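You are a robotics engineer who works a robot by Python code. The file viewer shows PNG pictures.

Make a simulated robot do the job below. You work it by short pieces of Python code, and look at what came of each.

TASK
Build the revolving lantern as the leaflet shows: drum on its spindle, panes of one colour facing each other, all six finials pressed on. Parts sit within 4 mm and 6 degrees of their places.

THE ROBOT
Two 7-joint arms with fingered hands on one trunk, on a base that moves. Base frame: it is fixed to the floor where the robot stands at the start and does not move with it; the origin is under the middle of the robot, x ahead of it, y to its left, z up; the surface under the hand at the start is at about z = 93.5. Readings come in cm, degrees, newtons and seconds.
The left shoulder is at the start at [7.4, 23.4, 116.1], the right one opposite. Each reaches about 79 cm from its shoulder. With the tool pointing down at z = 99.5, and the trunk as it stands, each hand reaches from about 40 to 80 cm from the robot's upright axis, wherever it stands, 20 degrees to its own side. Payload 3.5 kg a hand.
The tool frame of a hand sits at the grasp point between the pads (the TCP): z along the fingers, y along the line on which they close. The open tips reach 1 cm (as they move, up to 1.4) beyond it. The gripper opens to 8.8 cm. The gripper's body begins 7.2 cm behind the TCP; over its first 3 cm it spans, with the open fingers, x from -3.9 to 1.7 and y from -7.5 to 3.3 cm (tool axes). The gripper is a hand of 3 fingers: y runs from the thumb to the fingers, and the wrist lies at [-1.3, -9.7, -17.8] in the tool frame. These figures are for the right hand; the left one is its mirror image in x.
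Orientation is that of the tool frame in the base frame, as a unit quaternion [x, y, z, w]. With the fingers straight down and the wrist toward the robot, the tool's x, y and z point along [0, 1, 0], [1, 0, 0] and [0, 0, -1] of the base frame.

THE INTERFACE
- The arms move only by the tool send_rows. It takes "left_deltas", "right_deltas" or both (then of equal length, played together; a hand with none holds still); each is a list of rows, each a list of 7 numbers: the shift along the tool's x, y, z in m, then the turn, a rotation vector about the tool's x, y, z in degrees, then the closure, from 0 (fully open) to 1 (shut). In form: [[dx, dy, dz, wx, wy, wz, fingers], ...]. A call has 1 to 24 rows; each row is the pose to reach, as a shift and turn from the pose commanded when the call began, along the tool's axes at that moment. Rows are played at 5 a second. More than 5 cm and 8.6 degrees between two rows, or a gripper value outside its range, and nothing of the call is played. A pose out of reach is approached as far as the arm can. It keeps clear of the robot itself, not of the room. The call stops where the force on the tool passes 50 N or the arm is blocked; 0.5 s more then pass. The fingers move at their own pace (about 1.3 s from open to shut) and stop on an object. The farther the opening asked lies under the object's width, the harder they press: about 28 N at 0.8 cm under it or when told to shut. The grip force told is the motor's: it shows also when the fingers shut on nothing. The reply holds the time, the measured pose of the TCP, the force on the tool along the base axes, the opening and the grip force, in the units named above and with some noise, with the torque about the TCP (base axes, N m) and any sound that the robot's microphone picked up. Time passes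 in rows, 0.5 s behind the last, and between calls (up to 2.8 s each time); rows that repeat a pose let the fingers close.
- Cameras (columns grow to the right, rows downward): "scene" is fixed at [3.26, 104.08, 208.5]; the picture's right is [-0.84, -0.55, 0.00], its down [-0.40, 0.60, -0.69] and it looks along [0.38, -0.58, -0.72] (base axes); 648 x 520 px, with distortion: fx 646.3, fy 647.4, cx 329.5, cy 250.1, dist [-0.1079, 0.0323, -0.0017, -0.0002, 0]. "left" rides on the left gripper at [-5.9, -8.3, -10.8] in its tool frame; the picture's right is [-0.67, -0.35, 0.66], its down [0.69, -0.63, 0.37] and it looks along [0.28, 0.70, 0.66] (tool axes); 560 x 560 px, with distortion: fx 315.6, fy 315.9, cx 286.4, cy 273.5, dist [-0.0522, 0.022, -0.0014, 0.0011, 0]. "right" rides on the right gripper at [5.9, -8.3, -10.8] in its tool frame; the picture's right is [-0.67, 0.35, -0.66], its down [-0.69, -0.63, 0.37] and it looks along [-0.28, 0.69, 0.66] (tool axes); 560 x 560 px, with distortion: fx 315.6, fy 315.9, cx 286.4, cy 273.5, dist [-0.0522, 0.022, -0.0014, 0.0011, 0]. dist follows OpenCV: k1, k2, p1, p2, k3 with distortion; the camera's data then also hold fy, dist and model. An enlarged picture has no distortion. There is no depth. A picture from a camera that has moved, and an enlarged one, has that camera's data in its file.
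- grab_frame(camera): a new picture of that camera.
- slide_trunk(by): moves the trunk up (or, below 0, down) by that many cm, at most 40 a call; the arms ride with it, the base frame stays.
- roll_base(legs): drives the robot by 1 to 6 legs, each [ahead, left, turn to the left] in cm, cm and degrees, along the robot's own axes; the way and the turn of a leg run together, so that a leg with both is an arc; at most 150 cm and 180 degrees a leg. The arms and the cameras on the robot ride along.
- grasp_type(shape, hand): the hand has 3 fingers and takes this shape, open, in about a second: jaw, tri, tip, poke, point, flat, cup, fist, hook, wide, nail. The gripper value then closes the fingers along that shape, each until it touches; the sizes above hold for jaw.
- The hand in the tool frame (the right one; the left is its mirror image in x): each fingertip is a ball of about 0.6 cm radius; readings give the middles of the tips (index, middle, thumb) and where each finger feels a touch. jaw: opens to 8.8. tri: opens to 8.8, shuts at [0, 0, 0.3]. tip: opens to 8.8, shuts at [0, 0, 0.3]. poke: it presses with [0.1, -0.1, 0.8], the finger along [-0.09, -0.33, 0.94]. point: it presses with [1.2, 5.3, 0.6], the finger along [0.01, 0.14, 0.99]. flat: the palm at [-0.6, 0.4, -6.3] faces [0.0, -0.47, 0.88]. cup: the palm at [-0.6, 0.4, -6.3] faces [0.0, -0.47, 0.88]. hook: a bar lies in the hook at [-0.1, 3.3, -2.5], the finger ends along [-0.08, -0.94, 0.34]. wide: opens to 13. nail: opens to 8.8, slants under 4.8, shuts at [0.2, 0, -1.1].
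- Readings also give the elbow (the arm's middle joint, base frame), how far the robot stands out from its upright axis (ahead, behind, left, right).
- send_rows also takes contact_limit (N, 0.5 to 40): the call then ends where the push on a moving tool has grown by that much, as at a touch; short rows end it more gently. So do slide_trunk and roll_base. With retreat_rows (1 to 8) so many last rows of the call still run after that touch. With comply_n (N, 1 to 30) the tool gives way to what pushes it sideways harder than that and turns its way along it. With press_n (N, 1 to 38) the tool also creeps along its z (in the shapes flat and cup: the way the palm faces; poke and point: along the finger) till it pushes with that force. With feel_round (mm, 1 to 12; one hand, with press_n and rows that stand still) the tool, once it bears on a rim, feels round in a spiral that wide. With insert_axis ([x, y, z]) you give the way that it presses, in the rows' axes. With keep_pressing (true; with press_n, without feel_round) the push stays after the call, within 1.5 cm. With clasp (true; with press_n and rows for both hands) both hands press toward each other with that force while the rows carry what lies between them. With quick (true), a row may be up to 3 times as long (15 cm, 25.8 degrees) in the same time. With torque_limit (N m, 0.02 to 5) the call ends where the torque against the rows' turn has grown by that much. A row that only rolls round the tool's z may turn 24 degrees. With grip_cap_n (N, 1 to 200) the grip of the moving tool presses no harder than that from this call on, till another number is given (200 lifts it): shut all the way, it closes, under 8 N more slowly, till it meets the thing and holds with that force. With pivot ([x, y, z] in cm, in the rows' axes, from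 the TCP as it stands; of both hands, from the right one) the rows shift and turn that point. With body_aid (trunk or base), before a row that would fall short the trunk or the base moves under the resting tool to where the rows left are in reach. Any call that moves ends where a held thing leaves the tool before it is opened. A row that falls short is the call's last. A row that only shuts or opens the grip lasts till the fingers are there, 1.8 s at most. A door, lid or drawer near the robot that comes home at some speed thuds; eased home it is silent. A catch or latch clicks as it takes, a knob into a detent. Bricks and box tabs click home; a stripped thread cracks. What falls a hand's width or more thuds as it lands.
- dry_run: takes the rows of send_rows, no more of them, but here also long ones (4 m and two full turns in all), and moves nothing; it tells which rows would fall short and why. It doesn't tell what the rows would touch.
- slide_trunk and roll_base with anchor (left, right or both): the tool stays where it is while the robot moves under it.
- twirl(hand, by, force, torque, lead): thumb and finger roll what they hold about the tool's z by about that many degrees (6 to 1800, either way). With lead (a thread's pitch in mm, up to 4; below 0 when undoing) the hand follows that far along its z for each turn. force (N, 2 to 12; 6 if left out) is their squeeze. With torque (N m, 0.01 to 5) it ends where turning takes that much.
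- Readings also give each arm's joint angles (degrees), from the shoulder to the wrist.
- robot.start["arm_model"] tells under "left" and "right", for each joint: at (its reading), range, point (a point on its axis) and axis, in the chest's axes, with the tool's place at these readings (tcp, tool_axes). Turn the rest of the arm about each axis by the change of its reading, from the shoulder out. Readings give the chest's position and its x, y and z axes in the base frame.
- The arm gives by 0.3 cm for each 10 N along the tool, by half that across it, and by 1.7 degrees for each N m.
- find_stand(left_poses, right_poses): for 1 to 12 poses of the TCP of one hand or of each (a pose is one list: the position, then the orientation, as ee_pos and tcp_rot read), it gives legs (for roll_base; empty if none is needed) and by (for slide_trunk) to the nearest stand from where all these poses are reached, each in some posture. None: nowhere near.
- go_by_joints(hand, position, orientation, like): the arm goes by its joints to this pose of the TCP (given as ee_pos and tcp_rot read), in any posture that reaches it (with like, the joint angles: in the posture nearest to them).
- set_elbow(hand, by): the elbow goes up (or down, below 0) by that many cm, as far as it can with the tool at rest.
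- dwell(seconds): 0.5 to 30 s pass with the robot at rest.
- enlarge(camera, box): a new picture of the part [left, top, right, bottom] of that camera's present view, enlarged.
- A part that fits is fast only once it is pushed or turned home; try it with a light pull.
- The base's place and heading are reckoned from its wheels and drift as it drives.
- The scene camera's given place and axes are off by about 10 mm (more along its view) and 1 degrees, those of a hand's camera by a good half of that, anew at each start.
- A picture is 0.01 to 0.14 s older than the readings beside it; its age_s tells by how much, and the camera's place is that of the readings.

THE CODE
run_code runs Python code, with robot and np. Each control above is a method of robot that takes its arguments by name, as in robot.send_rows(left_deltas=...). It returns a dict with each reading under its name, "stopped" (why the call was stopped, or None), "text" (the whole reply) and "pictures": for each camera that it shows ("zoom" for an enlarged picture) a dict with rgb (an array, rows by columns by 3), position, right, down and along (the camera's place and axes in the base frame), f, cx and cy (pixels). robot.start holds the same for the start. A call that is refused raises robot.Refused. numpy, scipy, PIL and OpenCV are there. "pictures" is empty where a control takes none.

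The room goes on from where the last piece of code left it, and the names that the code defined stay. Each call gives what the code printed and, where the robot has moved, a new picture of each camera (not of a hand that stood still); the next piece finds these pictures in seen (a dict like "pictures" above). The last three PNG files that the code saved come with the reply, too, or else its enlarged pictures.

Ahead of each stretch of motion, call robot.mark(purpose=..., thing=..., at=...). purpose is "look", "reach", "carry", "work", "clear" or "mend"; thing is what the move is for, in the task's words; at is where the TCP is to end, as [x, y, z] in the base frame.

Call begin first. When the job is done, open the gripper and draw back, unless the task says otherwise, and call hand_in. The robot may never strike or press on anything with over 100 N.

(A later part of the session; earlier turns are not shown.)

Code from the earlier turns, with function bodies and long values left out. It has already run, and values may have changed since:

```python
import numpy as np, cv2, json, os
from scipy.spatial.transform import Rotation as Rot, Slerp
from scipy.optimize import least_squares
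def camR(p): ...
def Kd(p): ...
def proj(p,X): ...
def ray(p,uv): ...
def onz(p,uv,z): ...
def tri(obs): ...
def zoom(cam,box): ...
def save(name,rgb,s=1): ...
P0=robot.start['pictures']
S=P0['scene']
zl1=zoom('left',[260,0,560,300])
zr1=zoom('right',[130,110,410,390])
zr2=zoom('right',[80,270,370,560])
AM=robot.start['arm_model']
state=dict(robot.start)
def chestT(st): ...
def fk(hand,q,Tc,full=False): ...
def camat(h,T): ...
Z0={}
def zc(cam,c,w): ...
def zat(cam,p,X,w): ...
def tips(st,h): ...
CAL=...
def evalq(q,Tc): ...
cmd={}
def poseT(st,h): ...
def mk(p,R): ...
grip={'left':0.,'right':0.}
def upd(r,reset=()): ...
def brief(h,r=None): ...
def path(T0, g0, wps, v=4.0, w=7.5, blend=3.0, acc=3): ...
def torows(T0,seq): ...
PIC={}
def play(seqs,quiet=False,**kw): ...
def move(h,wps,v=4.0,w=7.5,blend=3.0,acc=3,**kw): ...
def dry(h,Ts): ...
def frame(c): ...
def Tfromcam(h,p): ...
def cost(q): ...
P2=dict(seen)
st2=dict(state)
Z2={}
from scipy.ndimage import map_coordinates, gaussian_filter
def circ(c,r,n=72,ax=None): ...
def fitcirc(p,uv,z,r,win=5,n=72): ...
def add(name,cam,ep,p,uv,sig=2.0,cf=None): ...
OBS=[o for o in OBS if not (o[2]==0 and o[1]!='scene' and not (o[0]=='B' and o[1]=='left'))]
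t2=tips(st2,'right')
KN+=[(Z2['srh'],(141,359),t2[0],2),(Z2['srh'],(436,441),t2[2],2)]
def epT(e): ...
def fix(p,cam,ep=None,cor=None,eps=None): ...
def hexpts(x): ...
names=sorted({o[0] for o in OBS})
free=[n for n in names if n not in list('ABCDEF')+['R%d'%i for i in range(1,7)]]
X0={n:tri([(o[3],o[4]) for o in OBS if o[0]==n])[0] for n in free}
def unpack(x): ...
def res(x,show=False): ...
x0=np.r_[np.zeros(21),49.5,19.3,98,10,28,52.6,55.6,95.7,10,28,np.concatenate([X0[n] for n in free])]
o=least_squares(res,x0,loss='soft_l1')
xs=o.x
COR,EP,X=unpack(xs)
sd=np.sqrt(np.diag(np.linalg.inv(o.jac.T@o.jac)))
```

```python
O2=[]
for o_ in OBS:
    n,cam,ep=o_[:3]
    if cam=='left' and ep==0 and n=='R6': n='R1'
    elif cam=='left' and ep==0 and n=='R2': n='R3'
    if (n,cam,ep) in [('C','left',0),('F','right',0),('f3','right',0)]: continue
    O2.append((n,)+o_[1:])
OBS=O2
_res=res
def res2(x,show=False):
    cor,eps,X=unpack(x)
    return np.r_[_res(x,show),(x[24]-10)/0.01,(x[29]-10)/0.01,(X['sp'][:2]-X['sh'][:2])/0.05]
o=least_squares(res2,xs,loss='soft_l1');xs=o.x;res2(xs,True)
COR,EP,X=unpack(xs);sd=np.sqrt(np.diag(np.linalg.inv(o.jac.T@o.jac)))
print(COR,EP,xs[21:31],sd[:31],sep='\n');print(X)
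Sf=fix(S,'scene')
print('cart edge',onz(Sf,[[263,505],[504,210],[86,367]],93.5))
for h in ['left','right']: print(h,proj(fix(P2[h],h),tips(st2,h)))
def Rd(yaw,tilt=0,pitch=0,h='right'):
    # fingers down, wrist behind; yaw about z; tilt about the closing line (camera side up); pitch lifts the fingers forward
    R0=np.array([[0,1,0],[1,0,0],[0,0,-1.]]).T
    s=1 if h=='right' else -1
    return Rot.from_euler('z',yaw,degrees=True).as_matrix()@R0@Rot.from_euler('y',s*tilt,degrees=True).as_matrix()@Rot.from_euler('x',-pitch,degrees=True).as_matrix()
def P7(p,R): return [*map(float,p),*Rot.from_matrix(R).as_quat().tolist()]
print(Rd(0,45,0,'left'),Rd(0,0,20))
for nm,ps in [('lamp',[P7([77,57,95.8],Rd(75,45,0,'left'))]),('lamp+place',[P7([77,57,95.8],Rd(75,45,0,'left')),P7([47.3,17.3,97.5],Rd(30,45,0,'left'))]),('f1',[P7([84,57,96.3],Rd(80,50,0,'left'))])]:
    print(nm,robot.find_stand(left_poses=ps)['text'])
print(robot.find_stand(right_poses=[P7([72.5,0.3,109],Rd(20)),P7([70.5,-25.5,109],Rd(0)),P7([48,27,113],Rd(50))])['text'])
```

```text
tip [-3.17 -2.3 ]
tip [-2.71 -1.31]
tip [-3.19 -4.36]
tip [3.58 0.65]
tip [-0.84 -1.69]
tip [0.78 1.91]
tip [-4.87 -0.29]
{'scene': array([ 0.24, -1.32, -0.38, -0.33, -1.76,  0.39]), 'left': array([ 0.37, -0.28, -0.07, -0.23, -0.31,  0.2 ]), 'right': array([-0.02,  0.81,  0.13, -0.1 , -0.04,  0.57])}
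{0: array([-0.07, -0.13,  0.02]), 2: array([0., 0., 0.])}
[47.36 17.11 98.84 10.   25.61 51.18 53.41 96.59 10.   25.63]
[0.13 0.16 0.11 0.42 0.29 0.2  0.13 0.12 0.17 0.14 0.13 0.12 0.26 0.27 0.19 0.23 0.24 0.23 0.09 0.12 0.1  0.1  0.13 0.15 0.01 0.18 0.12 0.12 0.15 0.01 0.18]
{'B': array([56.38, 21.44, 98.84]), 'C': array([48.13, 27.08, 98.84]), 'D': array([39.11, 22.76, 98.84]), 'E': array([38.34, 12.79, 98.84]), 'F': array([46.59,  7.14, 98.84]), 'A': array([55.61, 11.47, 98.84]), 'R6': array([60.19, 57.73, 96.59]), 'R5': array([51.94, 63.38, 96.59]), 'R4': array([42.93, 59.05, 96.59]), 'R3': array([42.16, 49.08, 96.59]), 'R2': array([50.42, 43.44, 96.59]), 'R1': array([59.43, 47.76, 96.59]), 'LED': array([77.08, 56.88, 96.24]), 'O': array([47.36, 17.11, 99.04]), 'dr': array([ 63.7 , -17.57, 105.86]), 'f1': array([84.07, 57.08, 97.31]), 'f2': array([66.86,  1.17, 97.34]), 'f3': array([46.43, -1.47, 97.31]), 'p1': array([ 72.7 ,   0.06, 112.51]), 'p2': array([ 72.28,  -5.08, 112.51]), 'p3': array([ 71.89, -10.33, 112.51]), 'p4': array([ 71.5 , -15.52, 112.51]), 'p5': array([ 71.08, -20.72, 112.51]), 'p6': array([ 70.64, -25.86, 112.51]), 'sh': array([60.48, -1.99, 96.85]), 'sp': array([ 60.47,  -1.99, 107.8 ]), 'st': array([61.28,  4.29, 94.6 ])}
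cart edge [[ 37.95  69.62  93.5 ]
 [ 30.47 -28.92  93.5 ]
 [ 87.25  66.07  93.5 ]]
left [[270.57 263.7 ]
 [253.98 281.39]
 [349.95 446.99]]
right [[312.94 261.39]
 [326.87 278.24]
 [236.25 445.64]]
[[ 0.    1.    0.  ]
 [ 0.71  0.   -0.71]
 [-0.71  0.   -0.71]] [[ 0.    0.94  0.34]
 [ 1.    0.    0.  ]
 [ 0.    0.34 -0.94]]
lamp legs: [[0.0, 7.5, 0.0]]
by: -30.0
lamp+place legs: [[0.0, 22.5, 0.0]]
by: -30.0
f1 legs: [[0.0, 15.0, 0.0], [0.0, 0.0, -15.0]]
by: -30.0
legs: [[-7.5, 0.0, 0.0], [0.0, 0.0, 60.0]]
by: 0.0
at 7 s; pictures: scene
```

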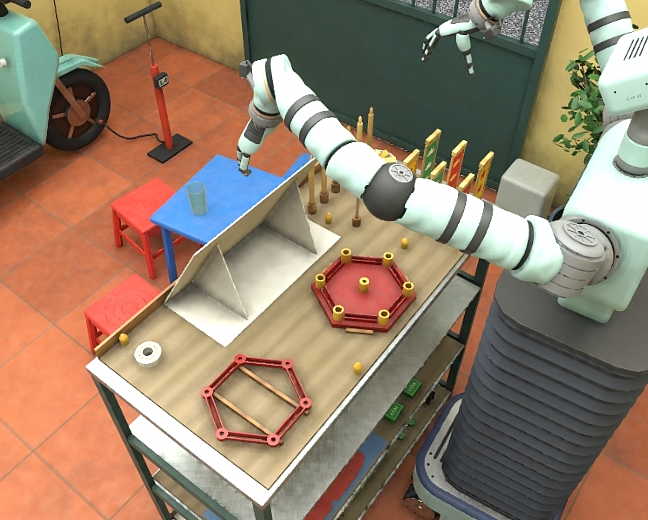

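```python
def chest_model(z,bx=5.1,by=0):
    bow=np.interp(z,[92,114.8,131.85,138],[18,8.2,0.75,0]); x=np.interp(z,[92,114.8,131.85,138],[6.6,1.38,-2.5,-2.9])
    return mk([bx+x,by,z],Rot.from_euler('y',bow,degrees=True).as_matrix())
def ik(h,T,Tc,q0,margin=5,wq=1e-3):
    rg=np.array(AM[h]['range']);q0=np.clip(q0,rg[:,0]+margin+.1,rg[:,1]-margin-.1)
    def f(q):
        A=fk(h,q,Tc);return np.r_[A[:3,3]-T[:3,3],20*Rot.from_matrix(A[:3,:3].T@T[:3,:3]).as_rotvec(),wq*(q-q0)]
    o=least_squares(f,q0,bounds=(rg[:,0]+margin,rg[:,1]-margin),max_nfev=60);return o.x,float(np.linalg.norm(o.fun[:6]))
qL=np.array(robot.start['left_joint angles']);qR=np.array(robot.start['right_joint angles'])
tests=[('left','lamp',[77,57,95.8],Rd(72,45,0,'left')),('left','lampput',[47.3,17.1,97.5],Rd(15,45,0,'left')),('left','lampabove',[47.3,17.1,113],Rd(15,45,0,'left')),('left','f1',[84,57,96],Rd(75,50,0,'left')),
('right','p1',[72.7,0,108],Rd(10)),('right','p6',[70.6,-25.9,108],Rd(-10)),('right','C',[48,27,113],Rd(60)),('right','E',[38.3,12.8,113],Rd(60)),('right','f2',[66.9,1.2,96],Rd(10)),('right','paneup',[47,8,131],Rd(60))]
for z in [102,110,118,126]:
    print('chest z',z)
    for h,n,p,R in tests:
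        q,e=ik(h,mk(p,R),chest_model(z,5.1,12),qL if h=='left' else qR); print('  ',n,round(e,2),np.round(q))
```

```text
chest z 102
   lamp 0.0 [ 73.  73. -42.  78.  64. -79. 135.]
   lampput 2.83 [  65.   26.  -14.  139.  113. -159.  167.]
   lampabove 0.0 [ 111.   70.  -41.  131.  114. -102.  155.]
   f1 0.0 [ 84.  61. -51.  55.  56. -66. 131.]
   p1 0.64 [ 137.   49. -107.   64.  -90.   71. -167.]
   p6 1.36 [ 146.   73. -128.   71.  -90.   68. -167.]
   C 2.11 [ 143.   36.  -78.   86.  -90.   72. -167.]
   E 0.22 [ 135.   60.  -60.  116.  -90.   87. -167.]
   f2 0.0 [ 112.   58.  -80.   93. -126.   81. -148.]
   paneup 9.8 [ 148.   65.  -67.   95.  -90.   86. -167.]
chest z 110
   lamp 0.0 [ 65.  65. -44.  72.  53. -69. 136.]
   lampput 2.03 [  34.  -18.   -3.  139.   57. -145.  100.]
   lampabove 0.0 [  90.   65.  -39.  139.   98. -101.  156.]
   f1 0.0 [ 78.  53. -56.  44.  50. -53. 132.]
   p1 0.0 [ 111.   47.  -79.   65. -118.   80. -167.]
   p6 0.0 [ 120.   73. -106.   70. -101.   68. -167.]
   C 0.54 [ 133.   33.  -83.   89.  -90.   64. -167.]
   E 0.0 [ 117.   57.  -57.  125. -103.   83. -161.]
   f2 0.0 [ 101.   53.  -83.   91. -131.   72. -142.]
   paneup 7.66 [ 139.   67.  -70.  104.  -90.   80. -167.]
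chest z 118
   lamp 0.0 [ 59.  56. -48.  60.  43. -57. 135.]
   lampput 0.0 [ 40.  48. -47. 138.  43. -87. 137.]
   lampabove 0.25 [  49.   11.  -10.  139.   95. -159.  149.]
   f1 0.56 [ 77.  35. -62.  11.  49. -30. 119.]
   p1 0.0 [ 100.   43.  -80.   64. -120.   71. -162.]
   p6 0.0 [  94.   70.  -82.   69. -116.   68. -164.]
   C 0.0 [ 111.   27.  -72.   91. -112.   71. -167.]
   E 0.0 [ 107.   56.  -66.  131. -112.   73. -154.]
   f2 0.0 [  90.   47.  -85.   85. -136.   63. -138.]
   paneup 5.76 [ 131.   67.  -77.  111.  -90.   70. -167.]
chest z 126
   lamp 0.0 [ 60.  43. -58.  36.  37. -38. 133.]
   lampput 0.0 [ 29.  44. -52. 126.  27. -70. 128.]
   lampabove 0.0 [ 50.  50. -43. 138.  60. -94. 142.]
   f1 4.49 [ 67.  31. -58.  11.  29. -24. 133.]
   p1 0.0 [  90.   36.  -81.   57. -121.   61. -160.]
   p6 0.0 [  83.   63.  -82.   63. -117.   58. -160.]
   C 0.0 [ 101.   24.  -78.   90. -117.   63. -163.]
   E 0.0 [  96.   52.  -77.  132. -126.   65. -148.]
   f2 0.0 [  79.   38.  -87.   72. -138.   54. -136.]
   paneup 4.05 [ 125.   65.  -88.  115.  -90.   58. -167.]
at 7 s; pictures: none, as the robot has not moved
```

```python
def scan(h,p,Tc,yaws,tilt=0,pitch=0,qs=None):
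    out=[];q=np.array(qs if qs is not None else ([90,50,-80,100,-120,70,-150] if h=='right' else [70,55,-55,100,90,-75,130]),float)
    for y in yaws:
        q2,e=ik(h,mk(p,Rd(y,tilt,pitch,h)),Tc,q,margin=6)
        if e<0.15: q=q2
        out.append('%d:%s'%(y,'ok' if e<0.15 else '%.1f'%e))
    return ' '.join(out)
ys=[-64,-35,-4,25,56,85,116]
for z in [118,136]:
  Tc=chest_model(z,5.1,12)
  print('z',z)
  for p in ([[47.3,17.1,110],[48,27,113],[38.3,12.8,113],[56.4,21.4,113]] if z<120 else [[56,16.5,131],[38.7,17.8,131],[52.2,24.3,131],[42.5,10,131],[51.1,9.3,131],[43.6,24.9,131],[38.7,17.8,112],[42.5,10,112],[43.6,24.9,112],[38,-12,110],[38,-23,110]]):
    print(p,'R',scan('right',p,Tc,ys))
```

```text
z 118
[47.3, 17.1, 110] R -64:ok -35:ok -4:ok 25:ok 56:ok 85:4.9 116:ok
[48, 27, 113] R -64:ok -35:ok -4:ok 25:ok 56:ok 85:5.3 116:ok
[38.3, 12.8, 113] R -64:ok -35:ok -4:ok 25:ok 56:ok 85:3.4 116:ok
[56.4, 21.4, 113] R -64:ok -35:ok -4:ok 25:ok 56:1.7 85:8.2 116:ok
z 136
[56, 16.5, 131] R -64:ok -35:ok -4:ok 25:ok 56:3.0 85:9.4 116:ok
[38.7, 17.8, 131] R -64:ok -35:ok -4:ok 25:ok 56:ok 85:3.8 116:ok
[52.2, 24.3, 131] R -64:0.3 -35:ok -4:ok 25:ok 56:1.4 85:7.9 116:ok
[42.5, 10, 131] R -64:ok -35:ok -4:ok 25:ok 56:ok 85:6.2 116:ok
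[51.1, 9.3, 131] R -64:ok -35:ok -4:ok 25:ok 56:2.2 85:8.7 116:ok
[43.6, 24.9, 131] R -64:ok -35:ok -4:ok 25:ok 56:ok 85:5.0 116:ok
[38.7, 17.8, 112] R -64:ok -35:ok -4:ok 25:ok 56:ok 85:ok 116:ok
[42.5, 10, 112] R -64:ok -35:ok -4:ok 25:ok 56:ok 85:ok 116:ok
[43.6, 24.9, 112] R -64:ok -35:ok -4:ok 25:ok 56:ok 85:1.8 116:ok
[38, -12, 110] R -64:ok -35:1.6 -4:3.2 25:1.4 56:ok 85:5.0 116:5.6
[38, -23, 110] R -64:ok -35:2.0 -4:ok 25:ok 56:ok 85:0.3 116:4.3
at 7 s; pictures: none, as the robot has not moved
```

```python
Tw=mk([60,46,130],Rd(60,45,0,'left'))
sq=path(cmd['left'],0,[(mk([62,30,132],Slerp([0,1],Rot.from_matrix([cmd['left'][:3,:3],Tw[:3,:3]]))(0.4).as_matrix()),0),(Tw,0)],blend=8)
print(len(sq));t=dry('left',[a for a,b in sq]);print(t)
if 'every row' in t:
    robot.mark(purpose='reach',thing='lamp ring',at=[60,58,116])
    play({'left':sq})
    r=upd(robot.roll_base(legs=[[0,12,0]]))
    r=upd(robot.slide_trunk(by=-14),['left','right']);print(r['text'])
```

```text
9
every row is in reach
left fingertips at the last pose, as now bent (base frame): [[62.7, 50.0, 130.1], [62.0, 50.5, 129.1], [57.5, 41.6, 129.9]]
left t 10.4 pos [59.79, 46.1, 129.75] err [-0.21  0.1  -0.25] 0.65 F [0.4, 0.5, 0.1] M [0.0, -0.02, -0.02] open 8.76 gf 0.0 q [74.5, 98.7, -68.6, 102.5, 77.8, -58.1, 129.7] stop None
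time: 14.5
left_ee_pos: [59.79, 58.12, 116.1]
left_tcp_rot: [0.234, 0.894, -0.099, 0.37]
left_force: [-0.1, -0.4, -0.4]
left_ft_torque: [0.03, 0.02, 0.04]
left_opening: 8.76
left_grip_force: 0.0
left_shape: jaw
left_fingertips: [[-0.54, 4.9, 0.18], [0.94, 4.96, 0.24], [0.0, -5.0, 0.11]]
left_joint angles: [53.0, 104.3, -39.9, 107.6, 80.1, -60.4, 130.1]
left_elbow: [15.48, 64.6, 126.69]
right_ee_pos: [44.7, 4.38, 128.38]
right_tcp_rot: [0.706, 0.708, 0.002, 0.001]
right_force: [-0.5, -0.1, -0.3]
right_ft_torque: [0.04, 0.01, 0.01]
right_opening: 8.76
right_grip_force: 0.1
right_shape: jaw
right_fingertips: [[0.5, 4.9, 0.17], [-0.84, 4.96, 0.31], [0.0, -5.02, 0.08]]
right_joint angles: [138.3, 63.3, -81.6, 112.4, -112.0, 106.1, -134.2]
right_elbow: [27.82, -24.61, 141.79]
trunk travel left (down, up): [-25.5, 20.0]
robot x, y, heading: [4.75, 11.99, -0.0]
stands out: [58.6, 25.1, 59.6, 42.6]
chest position: [5.44, 12.32, 118.16]
chest axes: [[0.9944, 0.0001, -0.1054], [-0.0002, 1.0, -0.0011], [0.1054, 0.0011, 0.9944]]
at 15 s; pictures: scene, right, left
```

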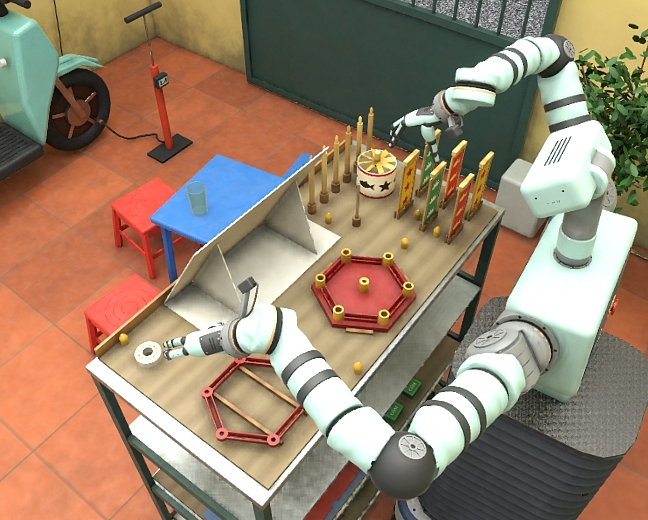

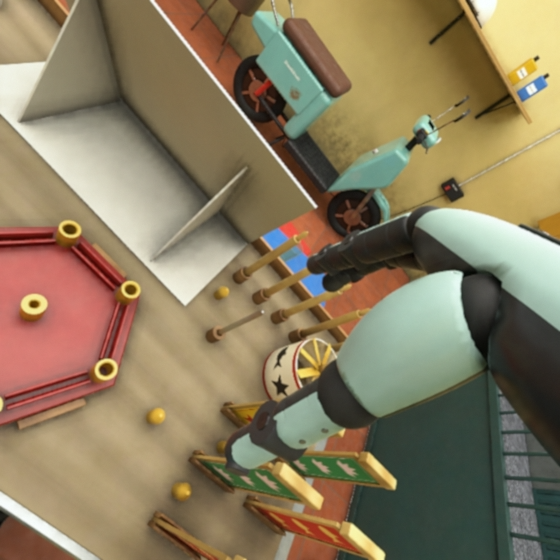

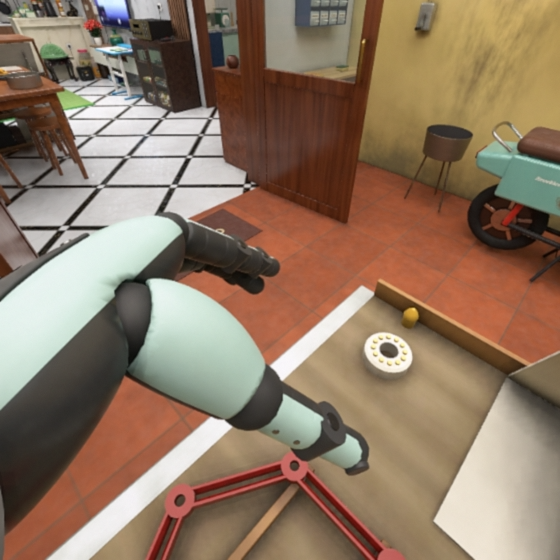

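```python
P3=dict(seen);st3=dict(state);Z3={}
EP[3]=np.zeros(3)
def F(p,cam): return fix(p,cam)
def zX(cam,Xw,wcm=8):
    p=fix(frame(cam) if cam!='scene' else S,cam); uv=proj(p,Xw)[0]; d=(np.array(Xw)-p['position'])@p['along']
    w=max(wcm*p['f']/d,50); return zc(cam,uv,min(w,500))
def autocirc(q,Xw,r,rng_=0.8,step=0.05):
    im=gaussian_filter(q['rgb'].astype(float),(1,1,0)); H,W=im.shape[:2]
    c0=proj(q,Xw)[0]; e=proj(q,circ(Xw,r,48)); tg=np.roll(e,-1,0)-np.roll(e,1,0); nm=np.c_[tg[:,1],-tg[:,0]]; nm/=np.linalg.norm(nm,axis=1)[:,None]
    s=q['f']/np.linalg.norm(np.array(Xw)-q['position']); o=np.arange(-rng_*s,rng_*s,max(step*s,.5)); ox,oy=np.meshgrid(o,o); off=np.c_[ox.ravel(),oy.ravel()]
    def smp(pp): return np.stack([map_coordinates(im[...,k],[pp[...,1],pp[...,0]],order=1,mode='nearest') for k in range(3)],-1)
    pp=e[None]+off[:,None]; g=np.linalg.norm(smp(pp+1.2*nm)-smp(pp-1.2*nm),axis=-1); sc=np.sqrt(g).mean(1)
    uv,rr,res_=fitcirc(q,c0+off[sc.argmax()],Xw[2],r,win=2.5); return uv,rr,res_
def addc(n,cam,ep,r,w=7,Xw=None):
    Xw=X[n] if Xw is None else Xw; p=zX(cam,Xw,w); q=fix(p,cam); uv,rr,rs=autocirc(q,Xw,r)
    ok=abs(rr-r)<0.05 and rs<0.45
    print(n,cam,'r',round(rr,3),'res',round(rs,2),'off',onz(q,[uv],Xw[2])[0][:2]-Xw[:2],ok)
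    if ok: OBS.append((n,cam,ep,p,uv,0.7))
    return p
for n in 'ABF': addc(n,'right',3,1.15)
Z3['O']=addc('O','right',3,1.1)
for n in ['R6','R5']: addc(n,'left',3,1.2)
Z3['led']=addc('LED','left',3,1.14,13)
Z3['rsp']=zX('right',[61,-1,102],15)
Z3['ssp']=zX('scene',[62,-9,101],26)
save('a.png',Z3['led']['rgb']);save('b.png',Z3['rsp']['rgb']);save('c.png',Z3['ssp']['rgb'])
```

```text
A right r 1.148 res 0.23 off [ 0.08 -0.03] True
B right r 1.149 res 0.23 off [ 0.12 -0.01] True
F right r 1.152 res 0.0 off [ 0.07 -0.02] True
O right r 1.101 res 0.24 off [0.1  0.01] True
R6 left r 1.2 res 0.21 off [ 0.15 -0.03] True
R5 left r 1.201 res 0.25 off [ 0.11 -0.03] True
LED left r 1.134 res 0.21 off [0.24 0.  ] True
at 15 s; pictures: a.png, b.png, c.png
```

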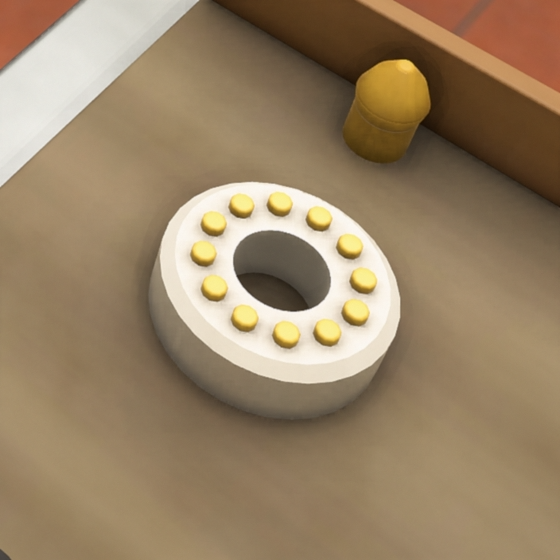

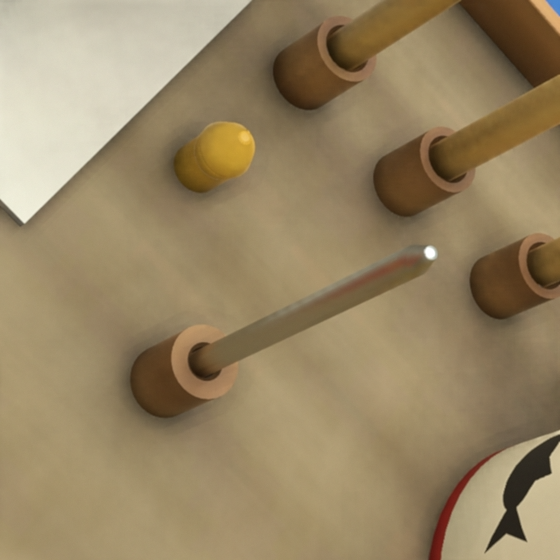

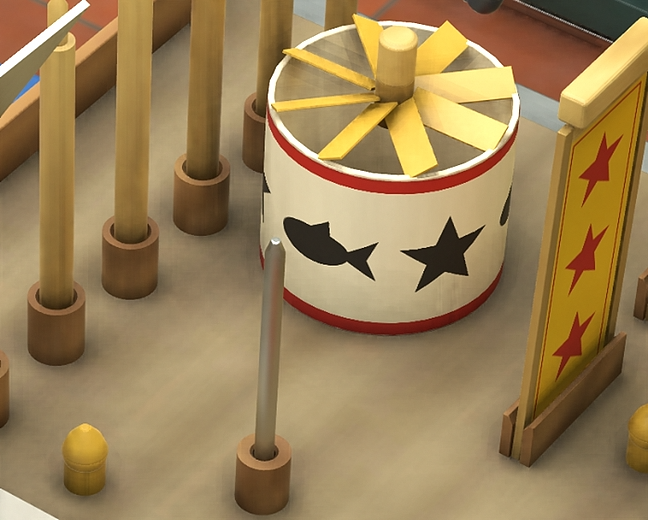

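```python
add('sp','right',3,Z3['rsp'],(430,252.5),1.5);add('sp','scene',0,Z3['ssp'],(275.5,241),1.5)
add('sh','right',3,Z3['rsp'],(205,362),cf=(96.85,1.1,4));add('sh','scene',0,Z3['ssp'],(264,453),cf=(96.85,1.1,4))
add('st','right',3,Z3['rsp'],(23,224));add('f2','right',3,Z3['rsp'],(245,139),3);add('f2','scene',0,Z3['ssp'],(86,427),3)
add('f1','left',3,Z3['led'],(404,67),3);add('dr','scene',0,Z3['ssp'],(399,38))
HEX=list('BCDEFA');HR=['R6','R5','R4','R3','R2','R1']
def BA(ref,show=True):
    global COR,EP,X,HX
    eps_=[e for e in sorted({o[2] for o in OBS}) if e!=ref]
    free=sorted({o[0] for o in OBS}-set(HEX)-set(HR))
    for n in free:
        if n not in X: X[n]=tri([(fix(o[3],o[1],o[2]),o[4]) for o in OBS if o[0]==n])[0]
    k=28+3*len(eps_)
    def un(x):
        cor={'scene':x[0:6],'left':x[6:12],'right':x[12:18]};eps={e:x[28+3*i:31+3*i] for i,e in enumerate(eps_)};eps[ref]=np.zeros(3)
        Y=dict(zip(HEX,hexpts(x[18:23])));Y.update(zip(HR,hexpts(x[23:28])));Y.update(zip(free,x[k:].reshape(-1,3)));return cor,eps,Y
    def rs(x,show=False):
        cor,eps,Y=un(x);r=[]
        for n,cam,ep,p,uv,sig in OBS:
            q=fix(p,cam,ep,cor,eps);d=np.linalg.norm(Y[n]-q['position']);e=(proj(q,Y[n])[0]-uv)
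            s=np.hypot(sig,(0.035 if cam!='scene' else 0.015)*p['f']/d); r+=list(e/s)
            if show and np.linalg.norm(e/s)>1.5: print(n,cam,ep,e,e*d/p['f'])
        for p,uv,Xk,ep in KN:
            Re,te=epT(eps[ep]);r+=list((proj(fix(p,'scene',None,cor),Re@Xk+te)[0]-uv)/5)
        r+=list(x[0:3]/1)+list(x[3:6]/[1,1,2])+list(x[6:18]/.6)+list(x[28:k]/.4)
        r+=list((Y['O'][:2]-x[18:20])/0.02)+[(Y['p%d'%i][2]-Y['p1'][2])/0.03 for i in range(2,7)]+[(x[21]-10)/.01,(x[26]-10)/.01]
        return np.array(r)
    x0=np.r_[COR['scene'],COR['left'],COR['right'],HX,np.concatenate([EP.get(e,np.zeros(3)) for e in eps_]),np.concatenate([X[n] for n in free])]
    o=least_squares(rs,x0,loss='soft_l1',max_nfev=12);rs(o.x,show);COR,EP,Y=un(o.x);X.update(Y);HX=o.x[18:28]
    print(COR,EP,HX,np.sqrt(np.diag(np.linalg.inv(o.jac.T@o.jac)))[:28],sep='\n')
HX=xs[21:31].copy()
BA(3);print(X)
q=fix(Z3['ssp'],'scene')
def zat_(q,uv,xy):
    f=lambda z:proj(q,[xy[0],xy[1],z[0]])[0]-uv
    return least_squares(f,[100]).x[0]
def pxcm(q,Xw): return q['f']/((np.array(Xw)-q['position'])@q['along'])
print('px/cm',pxcm(q,[60.5,-2,102]),'rod width px',21)
def draw(q,curves,name,s=1,pts=()):
    im=cv2.resize(np.ascontiguousarray(q['rgb']),None,fx=s,fy=s,interpolation=cv2.INTER_CUBIC)
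    for c in curves:
        uv=(proj(q,c)+.5)*s-.5; cv2.polylines(im,[np.round(uv*16).astype(np.int32)],True,(0,255,255),1,cv2.LINE_AA,4)
    for c in pts:
        uv=(proj(q,c)[0]+.5)*s-.5; cv2.drawMarker(im,tuple(int(round(a)) for a in uv),(255,0,255),cv2.MARKER_CROSS,9,1)
    if name: save(name,im)
    return im
draw(q,[circ([*X['sh'][:2],94.5],1.1),circ(X['sh'],.55),circ([*X['sp'][:2],102],.4),circ([*X['dr'][:2],94.5],5.2),circ([*X['dr'][:2],103.2],5.2),circ(X['dr'],.8),circ([*X['f2'][:2],94.5],.85)],'a.png',2,[X['sp']])
```

```text
sh right 3 [205 362] [204.6  361.14] 1.121 0.24
sh scene 0 [264 453] [263.74 450.71] 1.09 0.22
{'scene': array([ 0.24, -1.27, -0.4 , -0.24, -1.83,  0.43]), 'left': array([ 0.32, -0.32, -0.08, -0.31, -0.24,  0.16]), 'right': array([-0.16,  0.79,  0.19, -0.14,  0.  ,  0.52])}
{0: array([ 0.04, -0.22,  0.07]), 2: array([ 0.07,  0.01, -0.01]), 3: array([0., 0., 0.])}
[47.41 17.13 98.92 10.   25.6  51.23 53.38 96.65 10.   25.65]
[0.12 0.12 0.09 0.29 0.28 0.14 0.1  0.09 0.15 0.1  0.09 0.08 0.19 0.21 0.16 0.18 0.18 0.17 0.09 0.08 0.12 0.01 0.13 0.09 0.07 0.1  0.01 0.13]
{'B': array([56.42, 21.45, 98.92]), 'C': array([48.18, 27.1 , 98.92]), 'D': array([39.16, 22.78, 98.92]), 'E': array([38.39, 12.81, 98.92]), 'F': array([46.64,  7.16, 98.92]), 'A': array([55.66, 11.48, 98.92]), 'R6': array([60.24, 57.71, 96.65]), 'R5': array([51.98, 63.35, 96.65]), 'R4': array([42.97, 59.03, 96.65]), 'R3': array([42.21, 49.06, 96.65]), 'R2': array([50.47, 43.42, 96.65]), 'R1': array([59.48, 47.74, 96.65]), 'LED': array([77.13, 56.87, 96.33]), 'O': array([47.41, 17.13, 99.13]), 'dr': array([ 63.68, -17.46, 106.06]), 'f1': array([84.1 , 57.08, 97.39]), 'f2': array([66.91,  1.17, 97.42]), 'f3': array([46.5 , -1.45, 97.38]), 'p1': array([ 72.69,   0.12, 112.64]), 'p2':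 array([ 72.27,  -5.01, 112.64]), 'p3': array([ 71.89, -10.24, 112.64]), 'p4': array([ 71.5 , -15.42, 112.64]), 'p5': array([ 71.09, -20.61, 112.64]), 'p6': array([ 70.66, -25.74, 112.64]), 'sh': array([60.49, -1.93, 96.95]), 'sp': array([ 60.5 ,  -1.95, 107.91]), 'st': array([61.31,  4.33, 94.67])}
px/cm 25.657379230522018 rod width px 21
at 15 s; pictures: a.png
```

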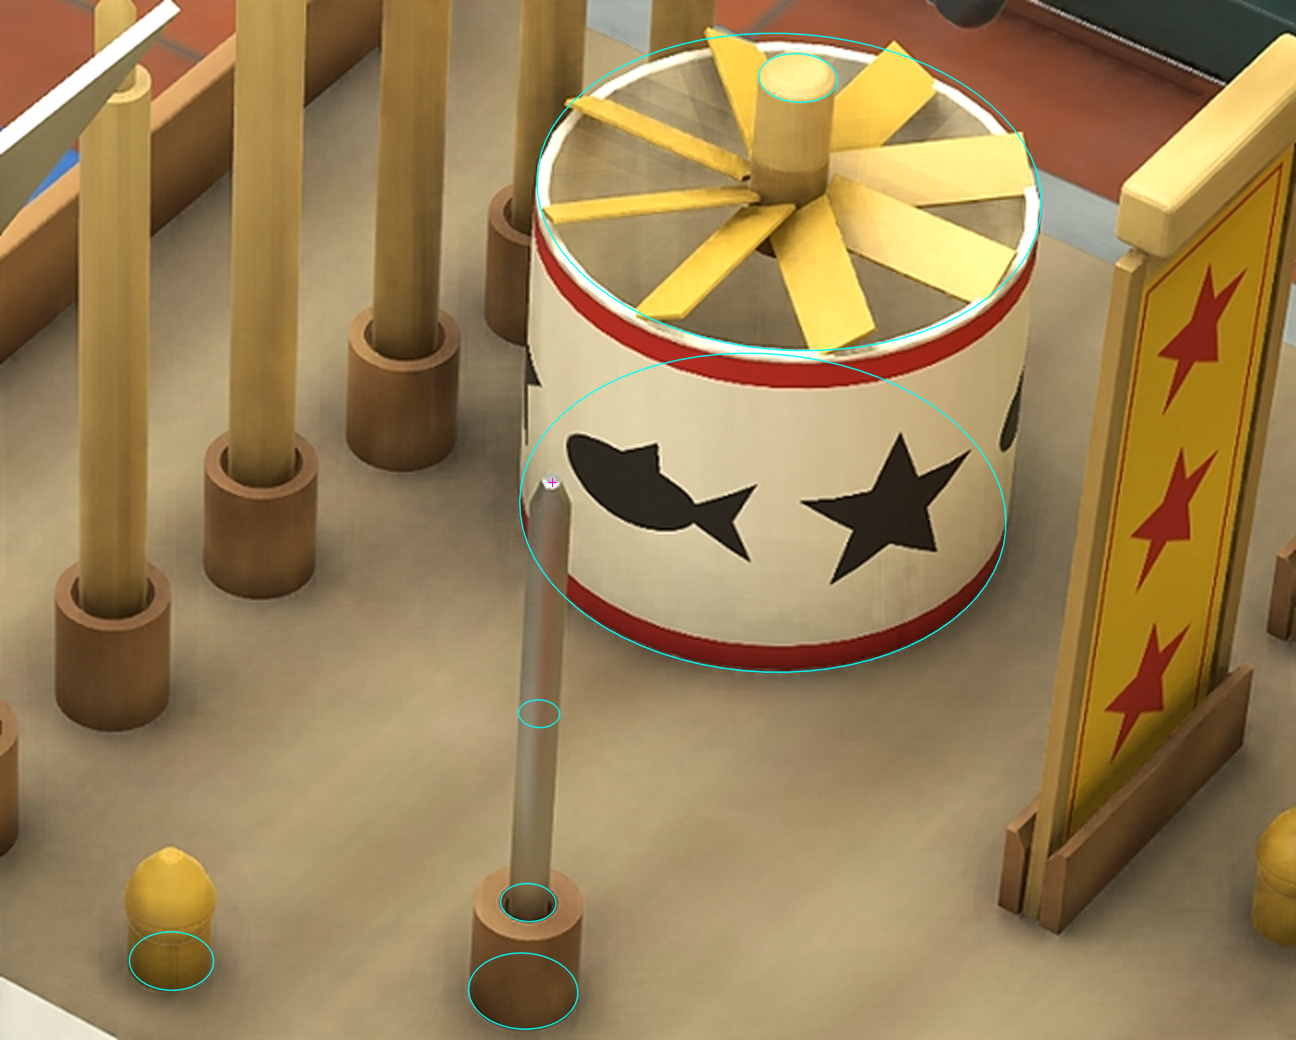

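```python
def TT(p,R,off=(0,0,0)): 
    # pose that puts the tool-frame point off at p
    return mk(np.array(p,float)-R@np.array(off,float),R)
Rsp=Rd(10)
Tg=TT([60.5,-1.95,105.3],Rsp,[-0.17,0.05,0]); Ta=Tg.copy();Ta[2,3]=111
Tb=Ta.copy();Tb[2,3]=117
sq=path(cmd['right'],0,[(Tb,0.62),(Ta,0.68)]);print(len(sq),dry('right',[a for a,b in sq]+[Tg]))
robot.mark(purpose='reach',thing='spindle',at=Tg[:3,3].tolist())
r=play({'right':sq});print(state['right_fingertips'])
P4=dict(seen) if False else dict(PIC)
Z4={}
Z4['r']=zX('right',[60.5,-1.95,107],14);Z4['s']=zX('scene',[60.5,-1.95,109],16)
for k,c in [('r','right'),('s','scene')]:
    draw(fix(Z4[k],c),[circ(X['sh'],1.1)]+[circ(t,.6) for t in tips(state,'right')],k+'.png',1,[X['sp']])
```

```text
9 every row is in reach
right fingertips at the last pose, as now bent (base frame): [[65.2, -0.5, 105.0], [65.5, -1.9, 104.9], [55.5, -2.7, 105.1]]
right t 17.4 pos [60.42, -1.99, 110.71] err [-0.   -0.2  -0.29] 0.29 F [-0.5, 0.5, -0.8] M [0.02, -0.01, 0.03] open 2.82 gf 0.1 q [108.1, 64.2, -87.5, 103.5, -122.1, 73.4, -141.3] stop None
[[0.52, 1.96, 0.32], [-0.93, 2.04, 0.28], [0.04, -2.11, 0.32]]
at 17 s; pictures: scene, right, r.png, s.png
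```

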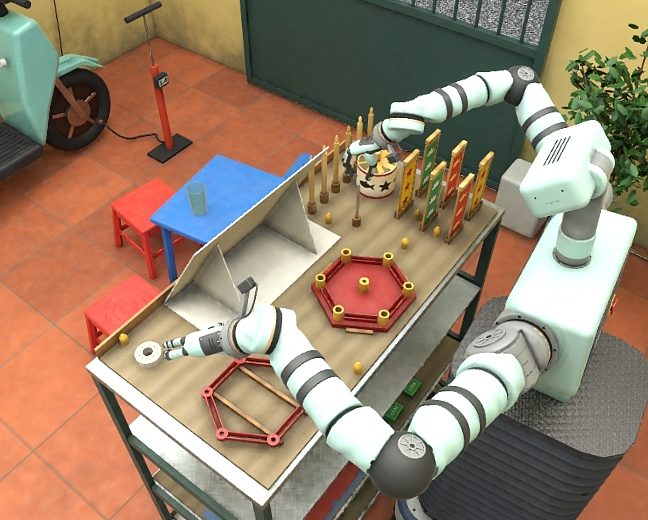

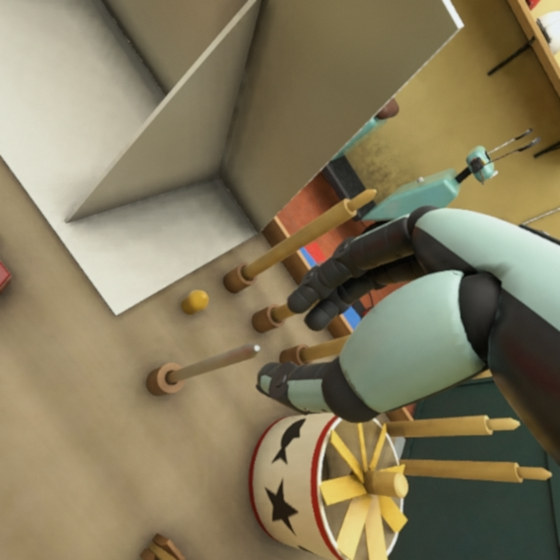

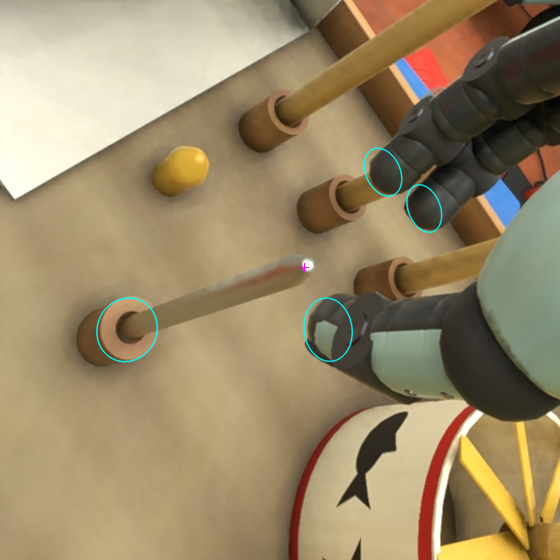

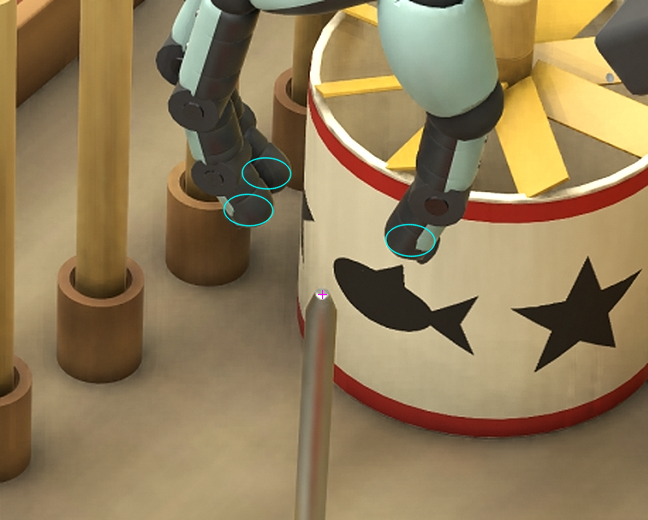

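```python
def sync(h):
    p=frame(h);cmd[h]=Tfromcam(h,p);return cmd[h]
q=fix(Z3['ssp'],'scene');a=onz(q,[[513,461]],94.5)[0];print('pane end',a,zat_(q,np.array([572,98]),a[:2]))
print(sync('right'),state['right_ee_pos'])
robot.mark(purpose='reach',thing='spindle',at=Tg[:3,3].tolist())
r=move('right',[(Tg,0.72)],v=2.5,acc=2)
print(Tfromcam('right',PIC['right'])[:3,3],Tg[:3,3])
def grasp(h,g=1.0,cap=None,n=2,**kw):
    if cap is not None: kw['grip_cap_n']=cap
    r=play({h:[(cmd[h].copy(),g)]*n},**kw);print(state[h+'_fingertips'],[l for l in r['text'].split('\n') if 'touch' in l or 'sound' in l]);return r
r=grasp('right',1.0,cap=15);print(r['text'])
Z4['r2']=zX('right',[60.5,-1.95,103],16);Z4['s2']=zX('scene',[60.5,-1.95,103],18)
for k,c in [('r2','right'),('s2','scene')]:
    draw(fix(Z4[k],c),[circ(X['sh'],1.1)],k+'.png',1,[X['sp']])
```

```text
pane end [52.88 -9.19 94.5 ] 113.30883761279554
[[ -0.17   0.99  -0.    60.4 ]
 [  0.99   0.17  -0.    -1.86]
 [  0.    -0.    -1.   110.71]
 [  0.     0.     0.     1.  ]] [60.42, -1.99, 110.71]
right t 19.0 pos [60.15, -1.86, 105.4] err [-0.27 -0.07  0.1 ] 0.29 F [-0.7, 0.4, 0.0] M [0.0, -0.01, 0.01] open 2.35 gf 0.1 q [102.6, 62.8, -89.2, 106.0, -128.5, 69.2, -134.4] stop None
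Traceback (most recent call last):
  File "code27", line 8, in <module>
    print(Tfromcam('right',PIC['right'])[:3,3],Tg[:3,3])
                           ~~~^^^^^^^^^
KeyError: 'right'
at 19 s; pictures: scene, right
```

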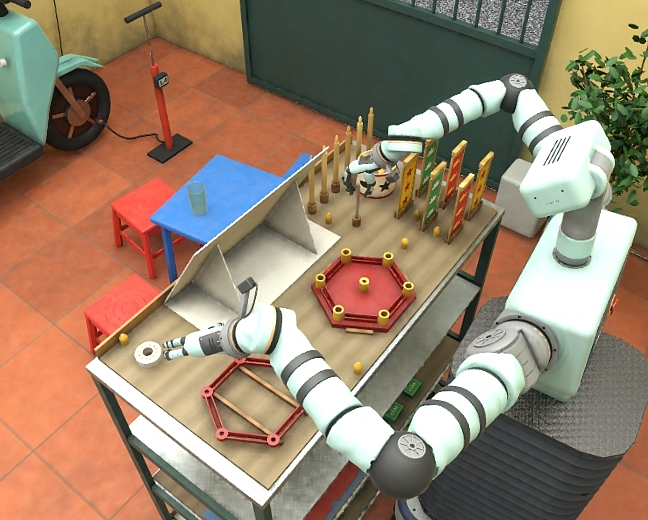

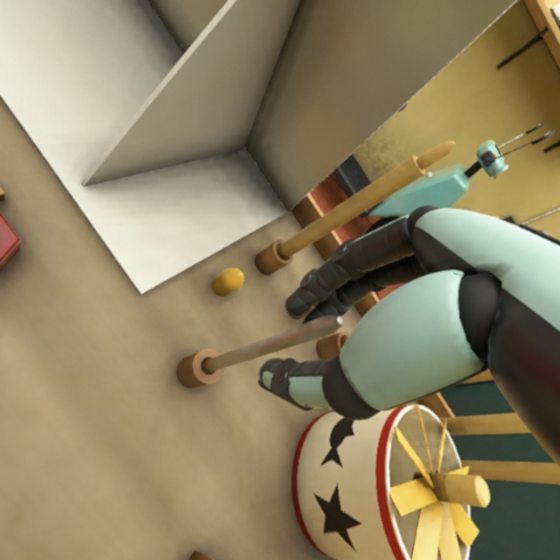

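```python
def cur(h): return Tfromcam(h,frame(h))
T=cur('right');print(T,Tg[:3,3], fk('right',state['right_joint angles'],chestT(state))[:3,3])
print('spindle in tool',np.linalg.inv(T)@np.r_[X['sp'],1],np.linalg.inv(T)@np.r_[X['sh'],1],state['right_fingertips'])
def grasp(h,g=1.0,cap=None,n=2,**kw):
    if cap is not None: kw['grip_cap_n']=cap
    r=play({h:[(cmd[h].copy(),g)]*n},**kw);print(state[h+'_fingertips'],[l for l in r['text'].split('\n') if 'touch' in l or 'sound' in l]);return r
Z4['r2']=zX('right',[60.5,-1.95,104],12)
draw(fix(Z4['r2'],'right'),[circ(X['sh'],1.1)],'r.png',1,[X['sp']]);
```

```text
[[ -0.17   0.99  -0.    60.29]
 [  0.99   0.17   0.    -1.69]
 [  0.    -0.    -1.   105.27]
 [  0.     0.     0.     1.  ]] [ 60.42  -1.79 105.3 ] [ 60.    -1.84 105.64]
spindle in tool [-0.28  0.15 -2.64  1.  ] [-0.27  0.18  8.31  1.  ] [[0.48, 1.79, 0.38], [-0.89, 1.84, 0.33], [0.02, -1.86, 0.3]]
at 19 s; pictures: r.png
```

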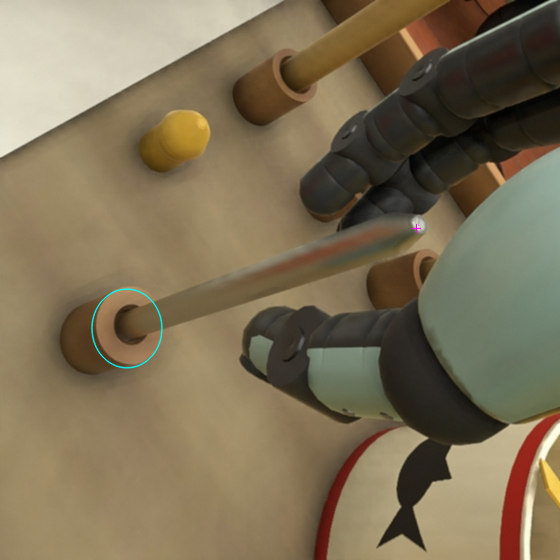

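```python
cmd['right']=cur('right')
r=grasp('right',1.0,cap=18,n=2);print(r['text'])
Z4['r2']=zX('right',[60.5,-1.95,103],15);Z4['s2']=zX('scene',[60.5,-1.95,103],18)
for k,c in [('r2','right'),('s2','scene')]:
    draw(fix(Z4[k],c),[circ(X['sh'],1.1)],k+'.png',1,[X['sp']])
```

```text
right t 20.9 pos [60.43, -1.82, 105.47] err [ 0.14 -0.13  0.2 ] 0.16 F [-0.3, 0.0, 0.1] M [-0.02, 0.01, 0.02] open 0.01 gf 9.9 q [102.6, 62.8, -89.2, 105.8, -128.5, 69.2, -134.5] stop None
[[0.47, -0.17, 0.15], [-1.08, 0.76, 0.45], [0.01, -0.24, 0.13]] ['right_touch: [[-0.04, 0.48, -1.08], [-0.72, 0.64, 0.49], -]']
time: 20.9
left_ee_pos: [59.9, 58.07, 115.81]
left_tcp_rot: [0.234, 0.894, -0.099, 0.37]
left_force: [0.7, 0.3, 0.3]
left_mean force: [0.16, 0.21, 0.26]
left_ft_torque: [0.01, -0.01, -0.01]
left_opening: 8.76
left_grip_force: 0.0
left_shape: jaw
left_fingertips: [[-0.54, 4.9, 0.18], [0.94, 4.96, 0.24], [0.0, -5.0, 0.11]]
left_joint angles: [52.9, 104.4, -40.0, 107.7, 80.1, -60.2, 130.1]
left_elbow: [15.48, 64.6, 126.69]
right_ee_pos: [60.43, -1.82, 105.47]
right_tcp_rot: [0.645, 0.765, 0.0, -0.001]
right_force: [-0.3, 0.0, 0.1]
right_mean force: [0.04, -0.19, 0.04]
right_ft_torque: [-0.02, 0.01, 0.02]
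right_opening: 0.01
right_grip_force: 9.9
right_shape: jaw
right_fingertips: [[0.47, -0.17, 0.15], [-1.08, 0.76, 0.45], [0.01, -0.24, 0.13]]
right_touch: [[-0.04, 0.48, -1.08], [-0.72, 0.64, 0.49], -]
right_joint angles: [102.6, 62.8, -89.2, 105.8, -128.5, 69.2, -134.5]
right_elbow: [34.99, -28.44, 128.11]
right joints allow a turn about the tool's z of: [150.0, -20.0]
trunk travel left (down, up): [-25.5, 20.0]
robot x, y, heading: [4.75, 11.99, -0.0]
stands out: [59.6, 25.1, 59.6, 47.5]
chest position: [5.55, 12.18, 118.15]
chest axes: [[0.9943, 0.0001, -0.1066], [-0.0002, 1.0, -0.0008], [0.1066, 0.0008, 0.9943]]
at 21 s; pictures: scene, right, r2.png, s2.png
```

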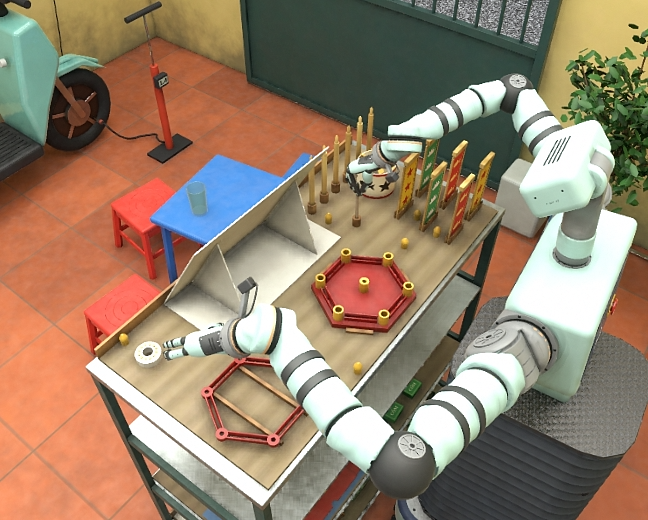

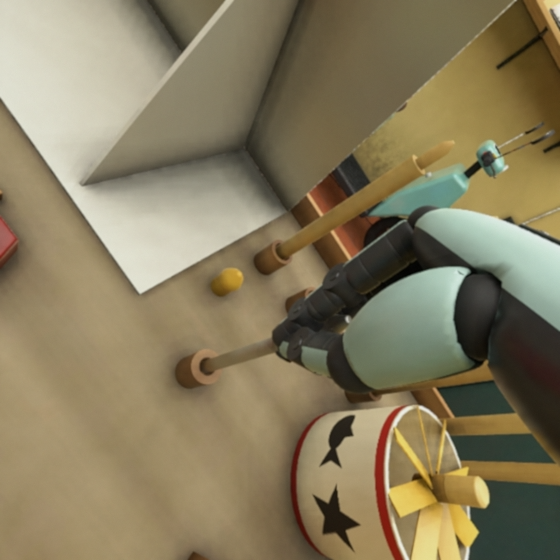

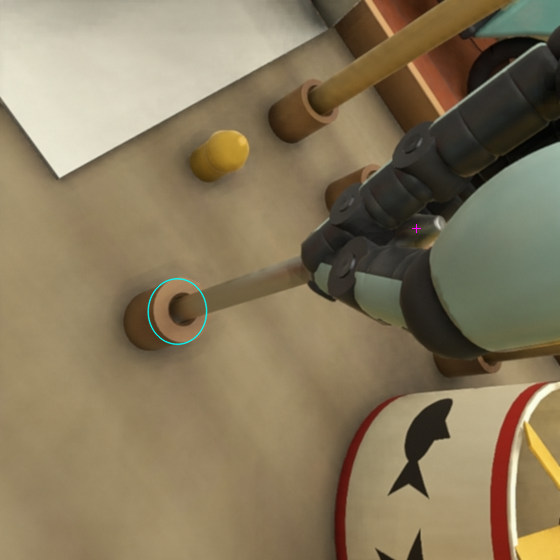

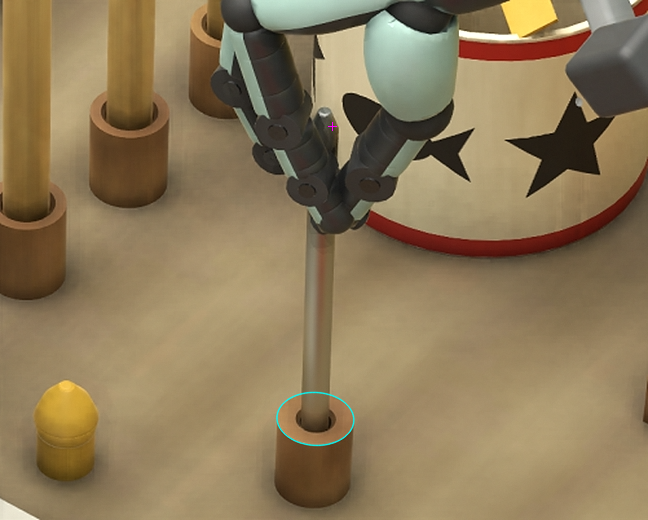

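```python
robot.mark(purpose='mend',thing='spindle',at=cmd['right'][:3,3].tolist())
r=upd(robot.grasp_type(shape='tip',hand='right'));grip['right']=0;print(state['right_fingertips'],state['right_opening'],state['right_force'])
Z4['r3']=zX('right',[60.5,-1.95,103],15);Z4['s3']=zX('scene',[60.5,-1.95,103],18)
for k,c in [('r3','right'),('s3','scene')]:
    draw(fix(Z4[k],c),[circ(X['sh'],1.1)],k+'.png',1,[X['sp']])
```

```text
[[0.15, 4.19, 0.45], [-0.67, -0.45, -3.7], [0.05, -4.48, 0.26]] 8.01 [-0.4, 0.8, 0.3]
at 22 s; pictures: scene, right, r3.png, s3.png
```

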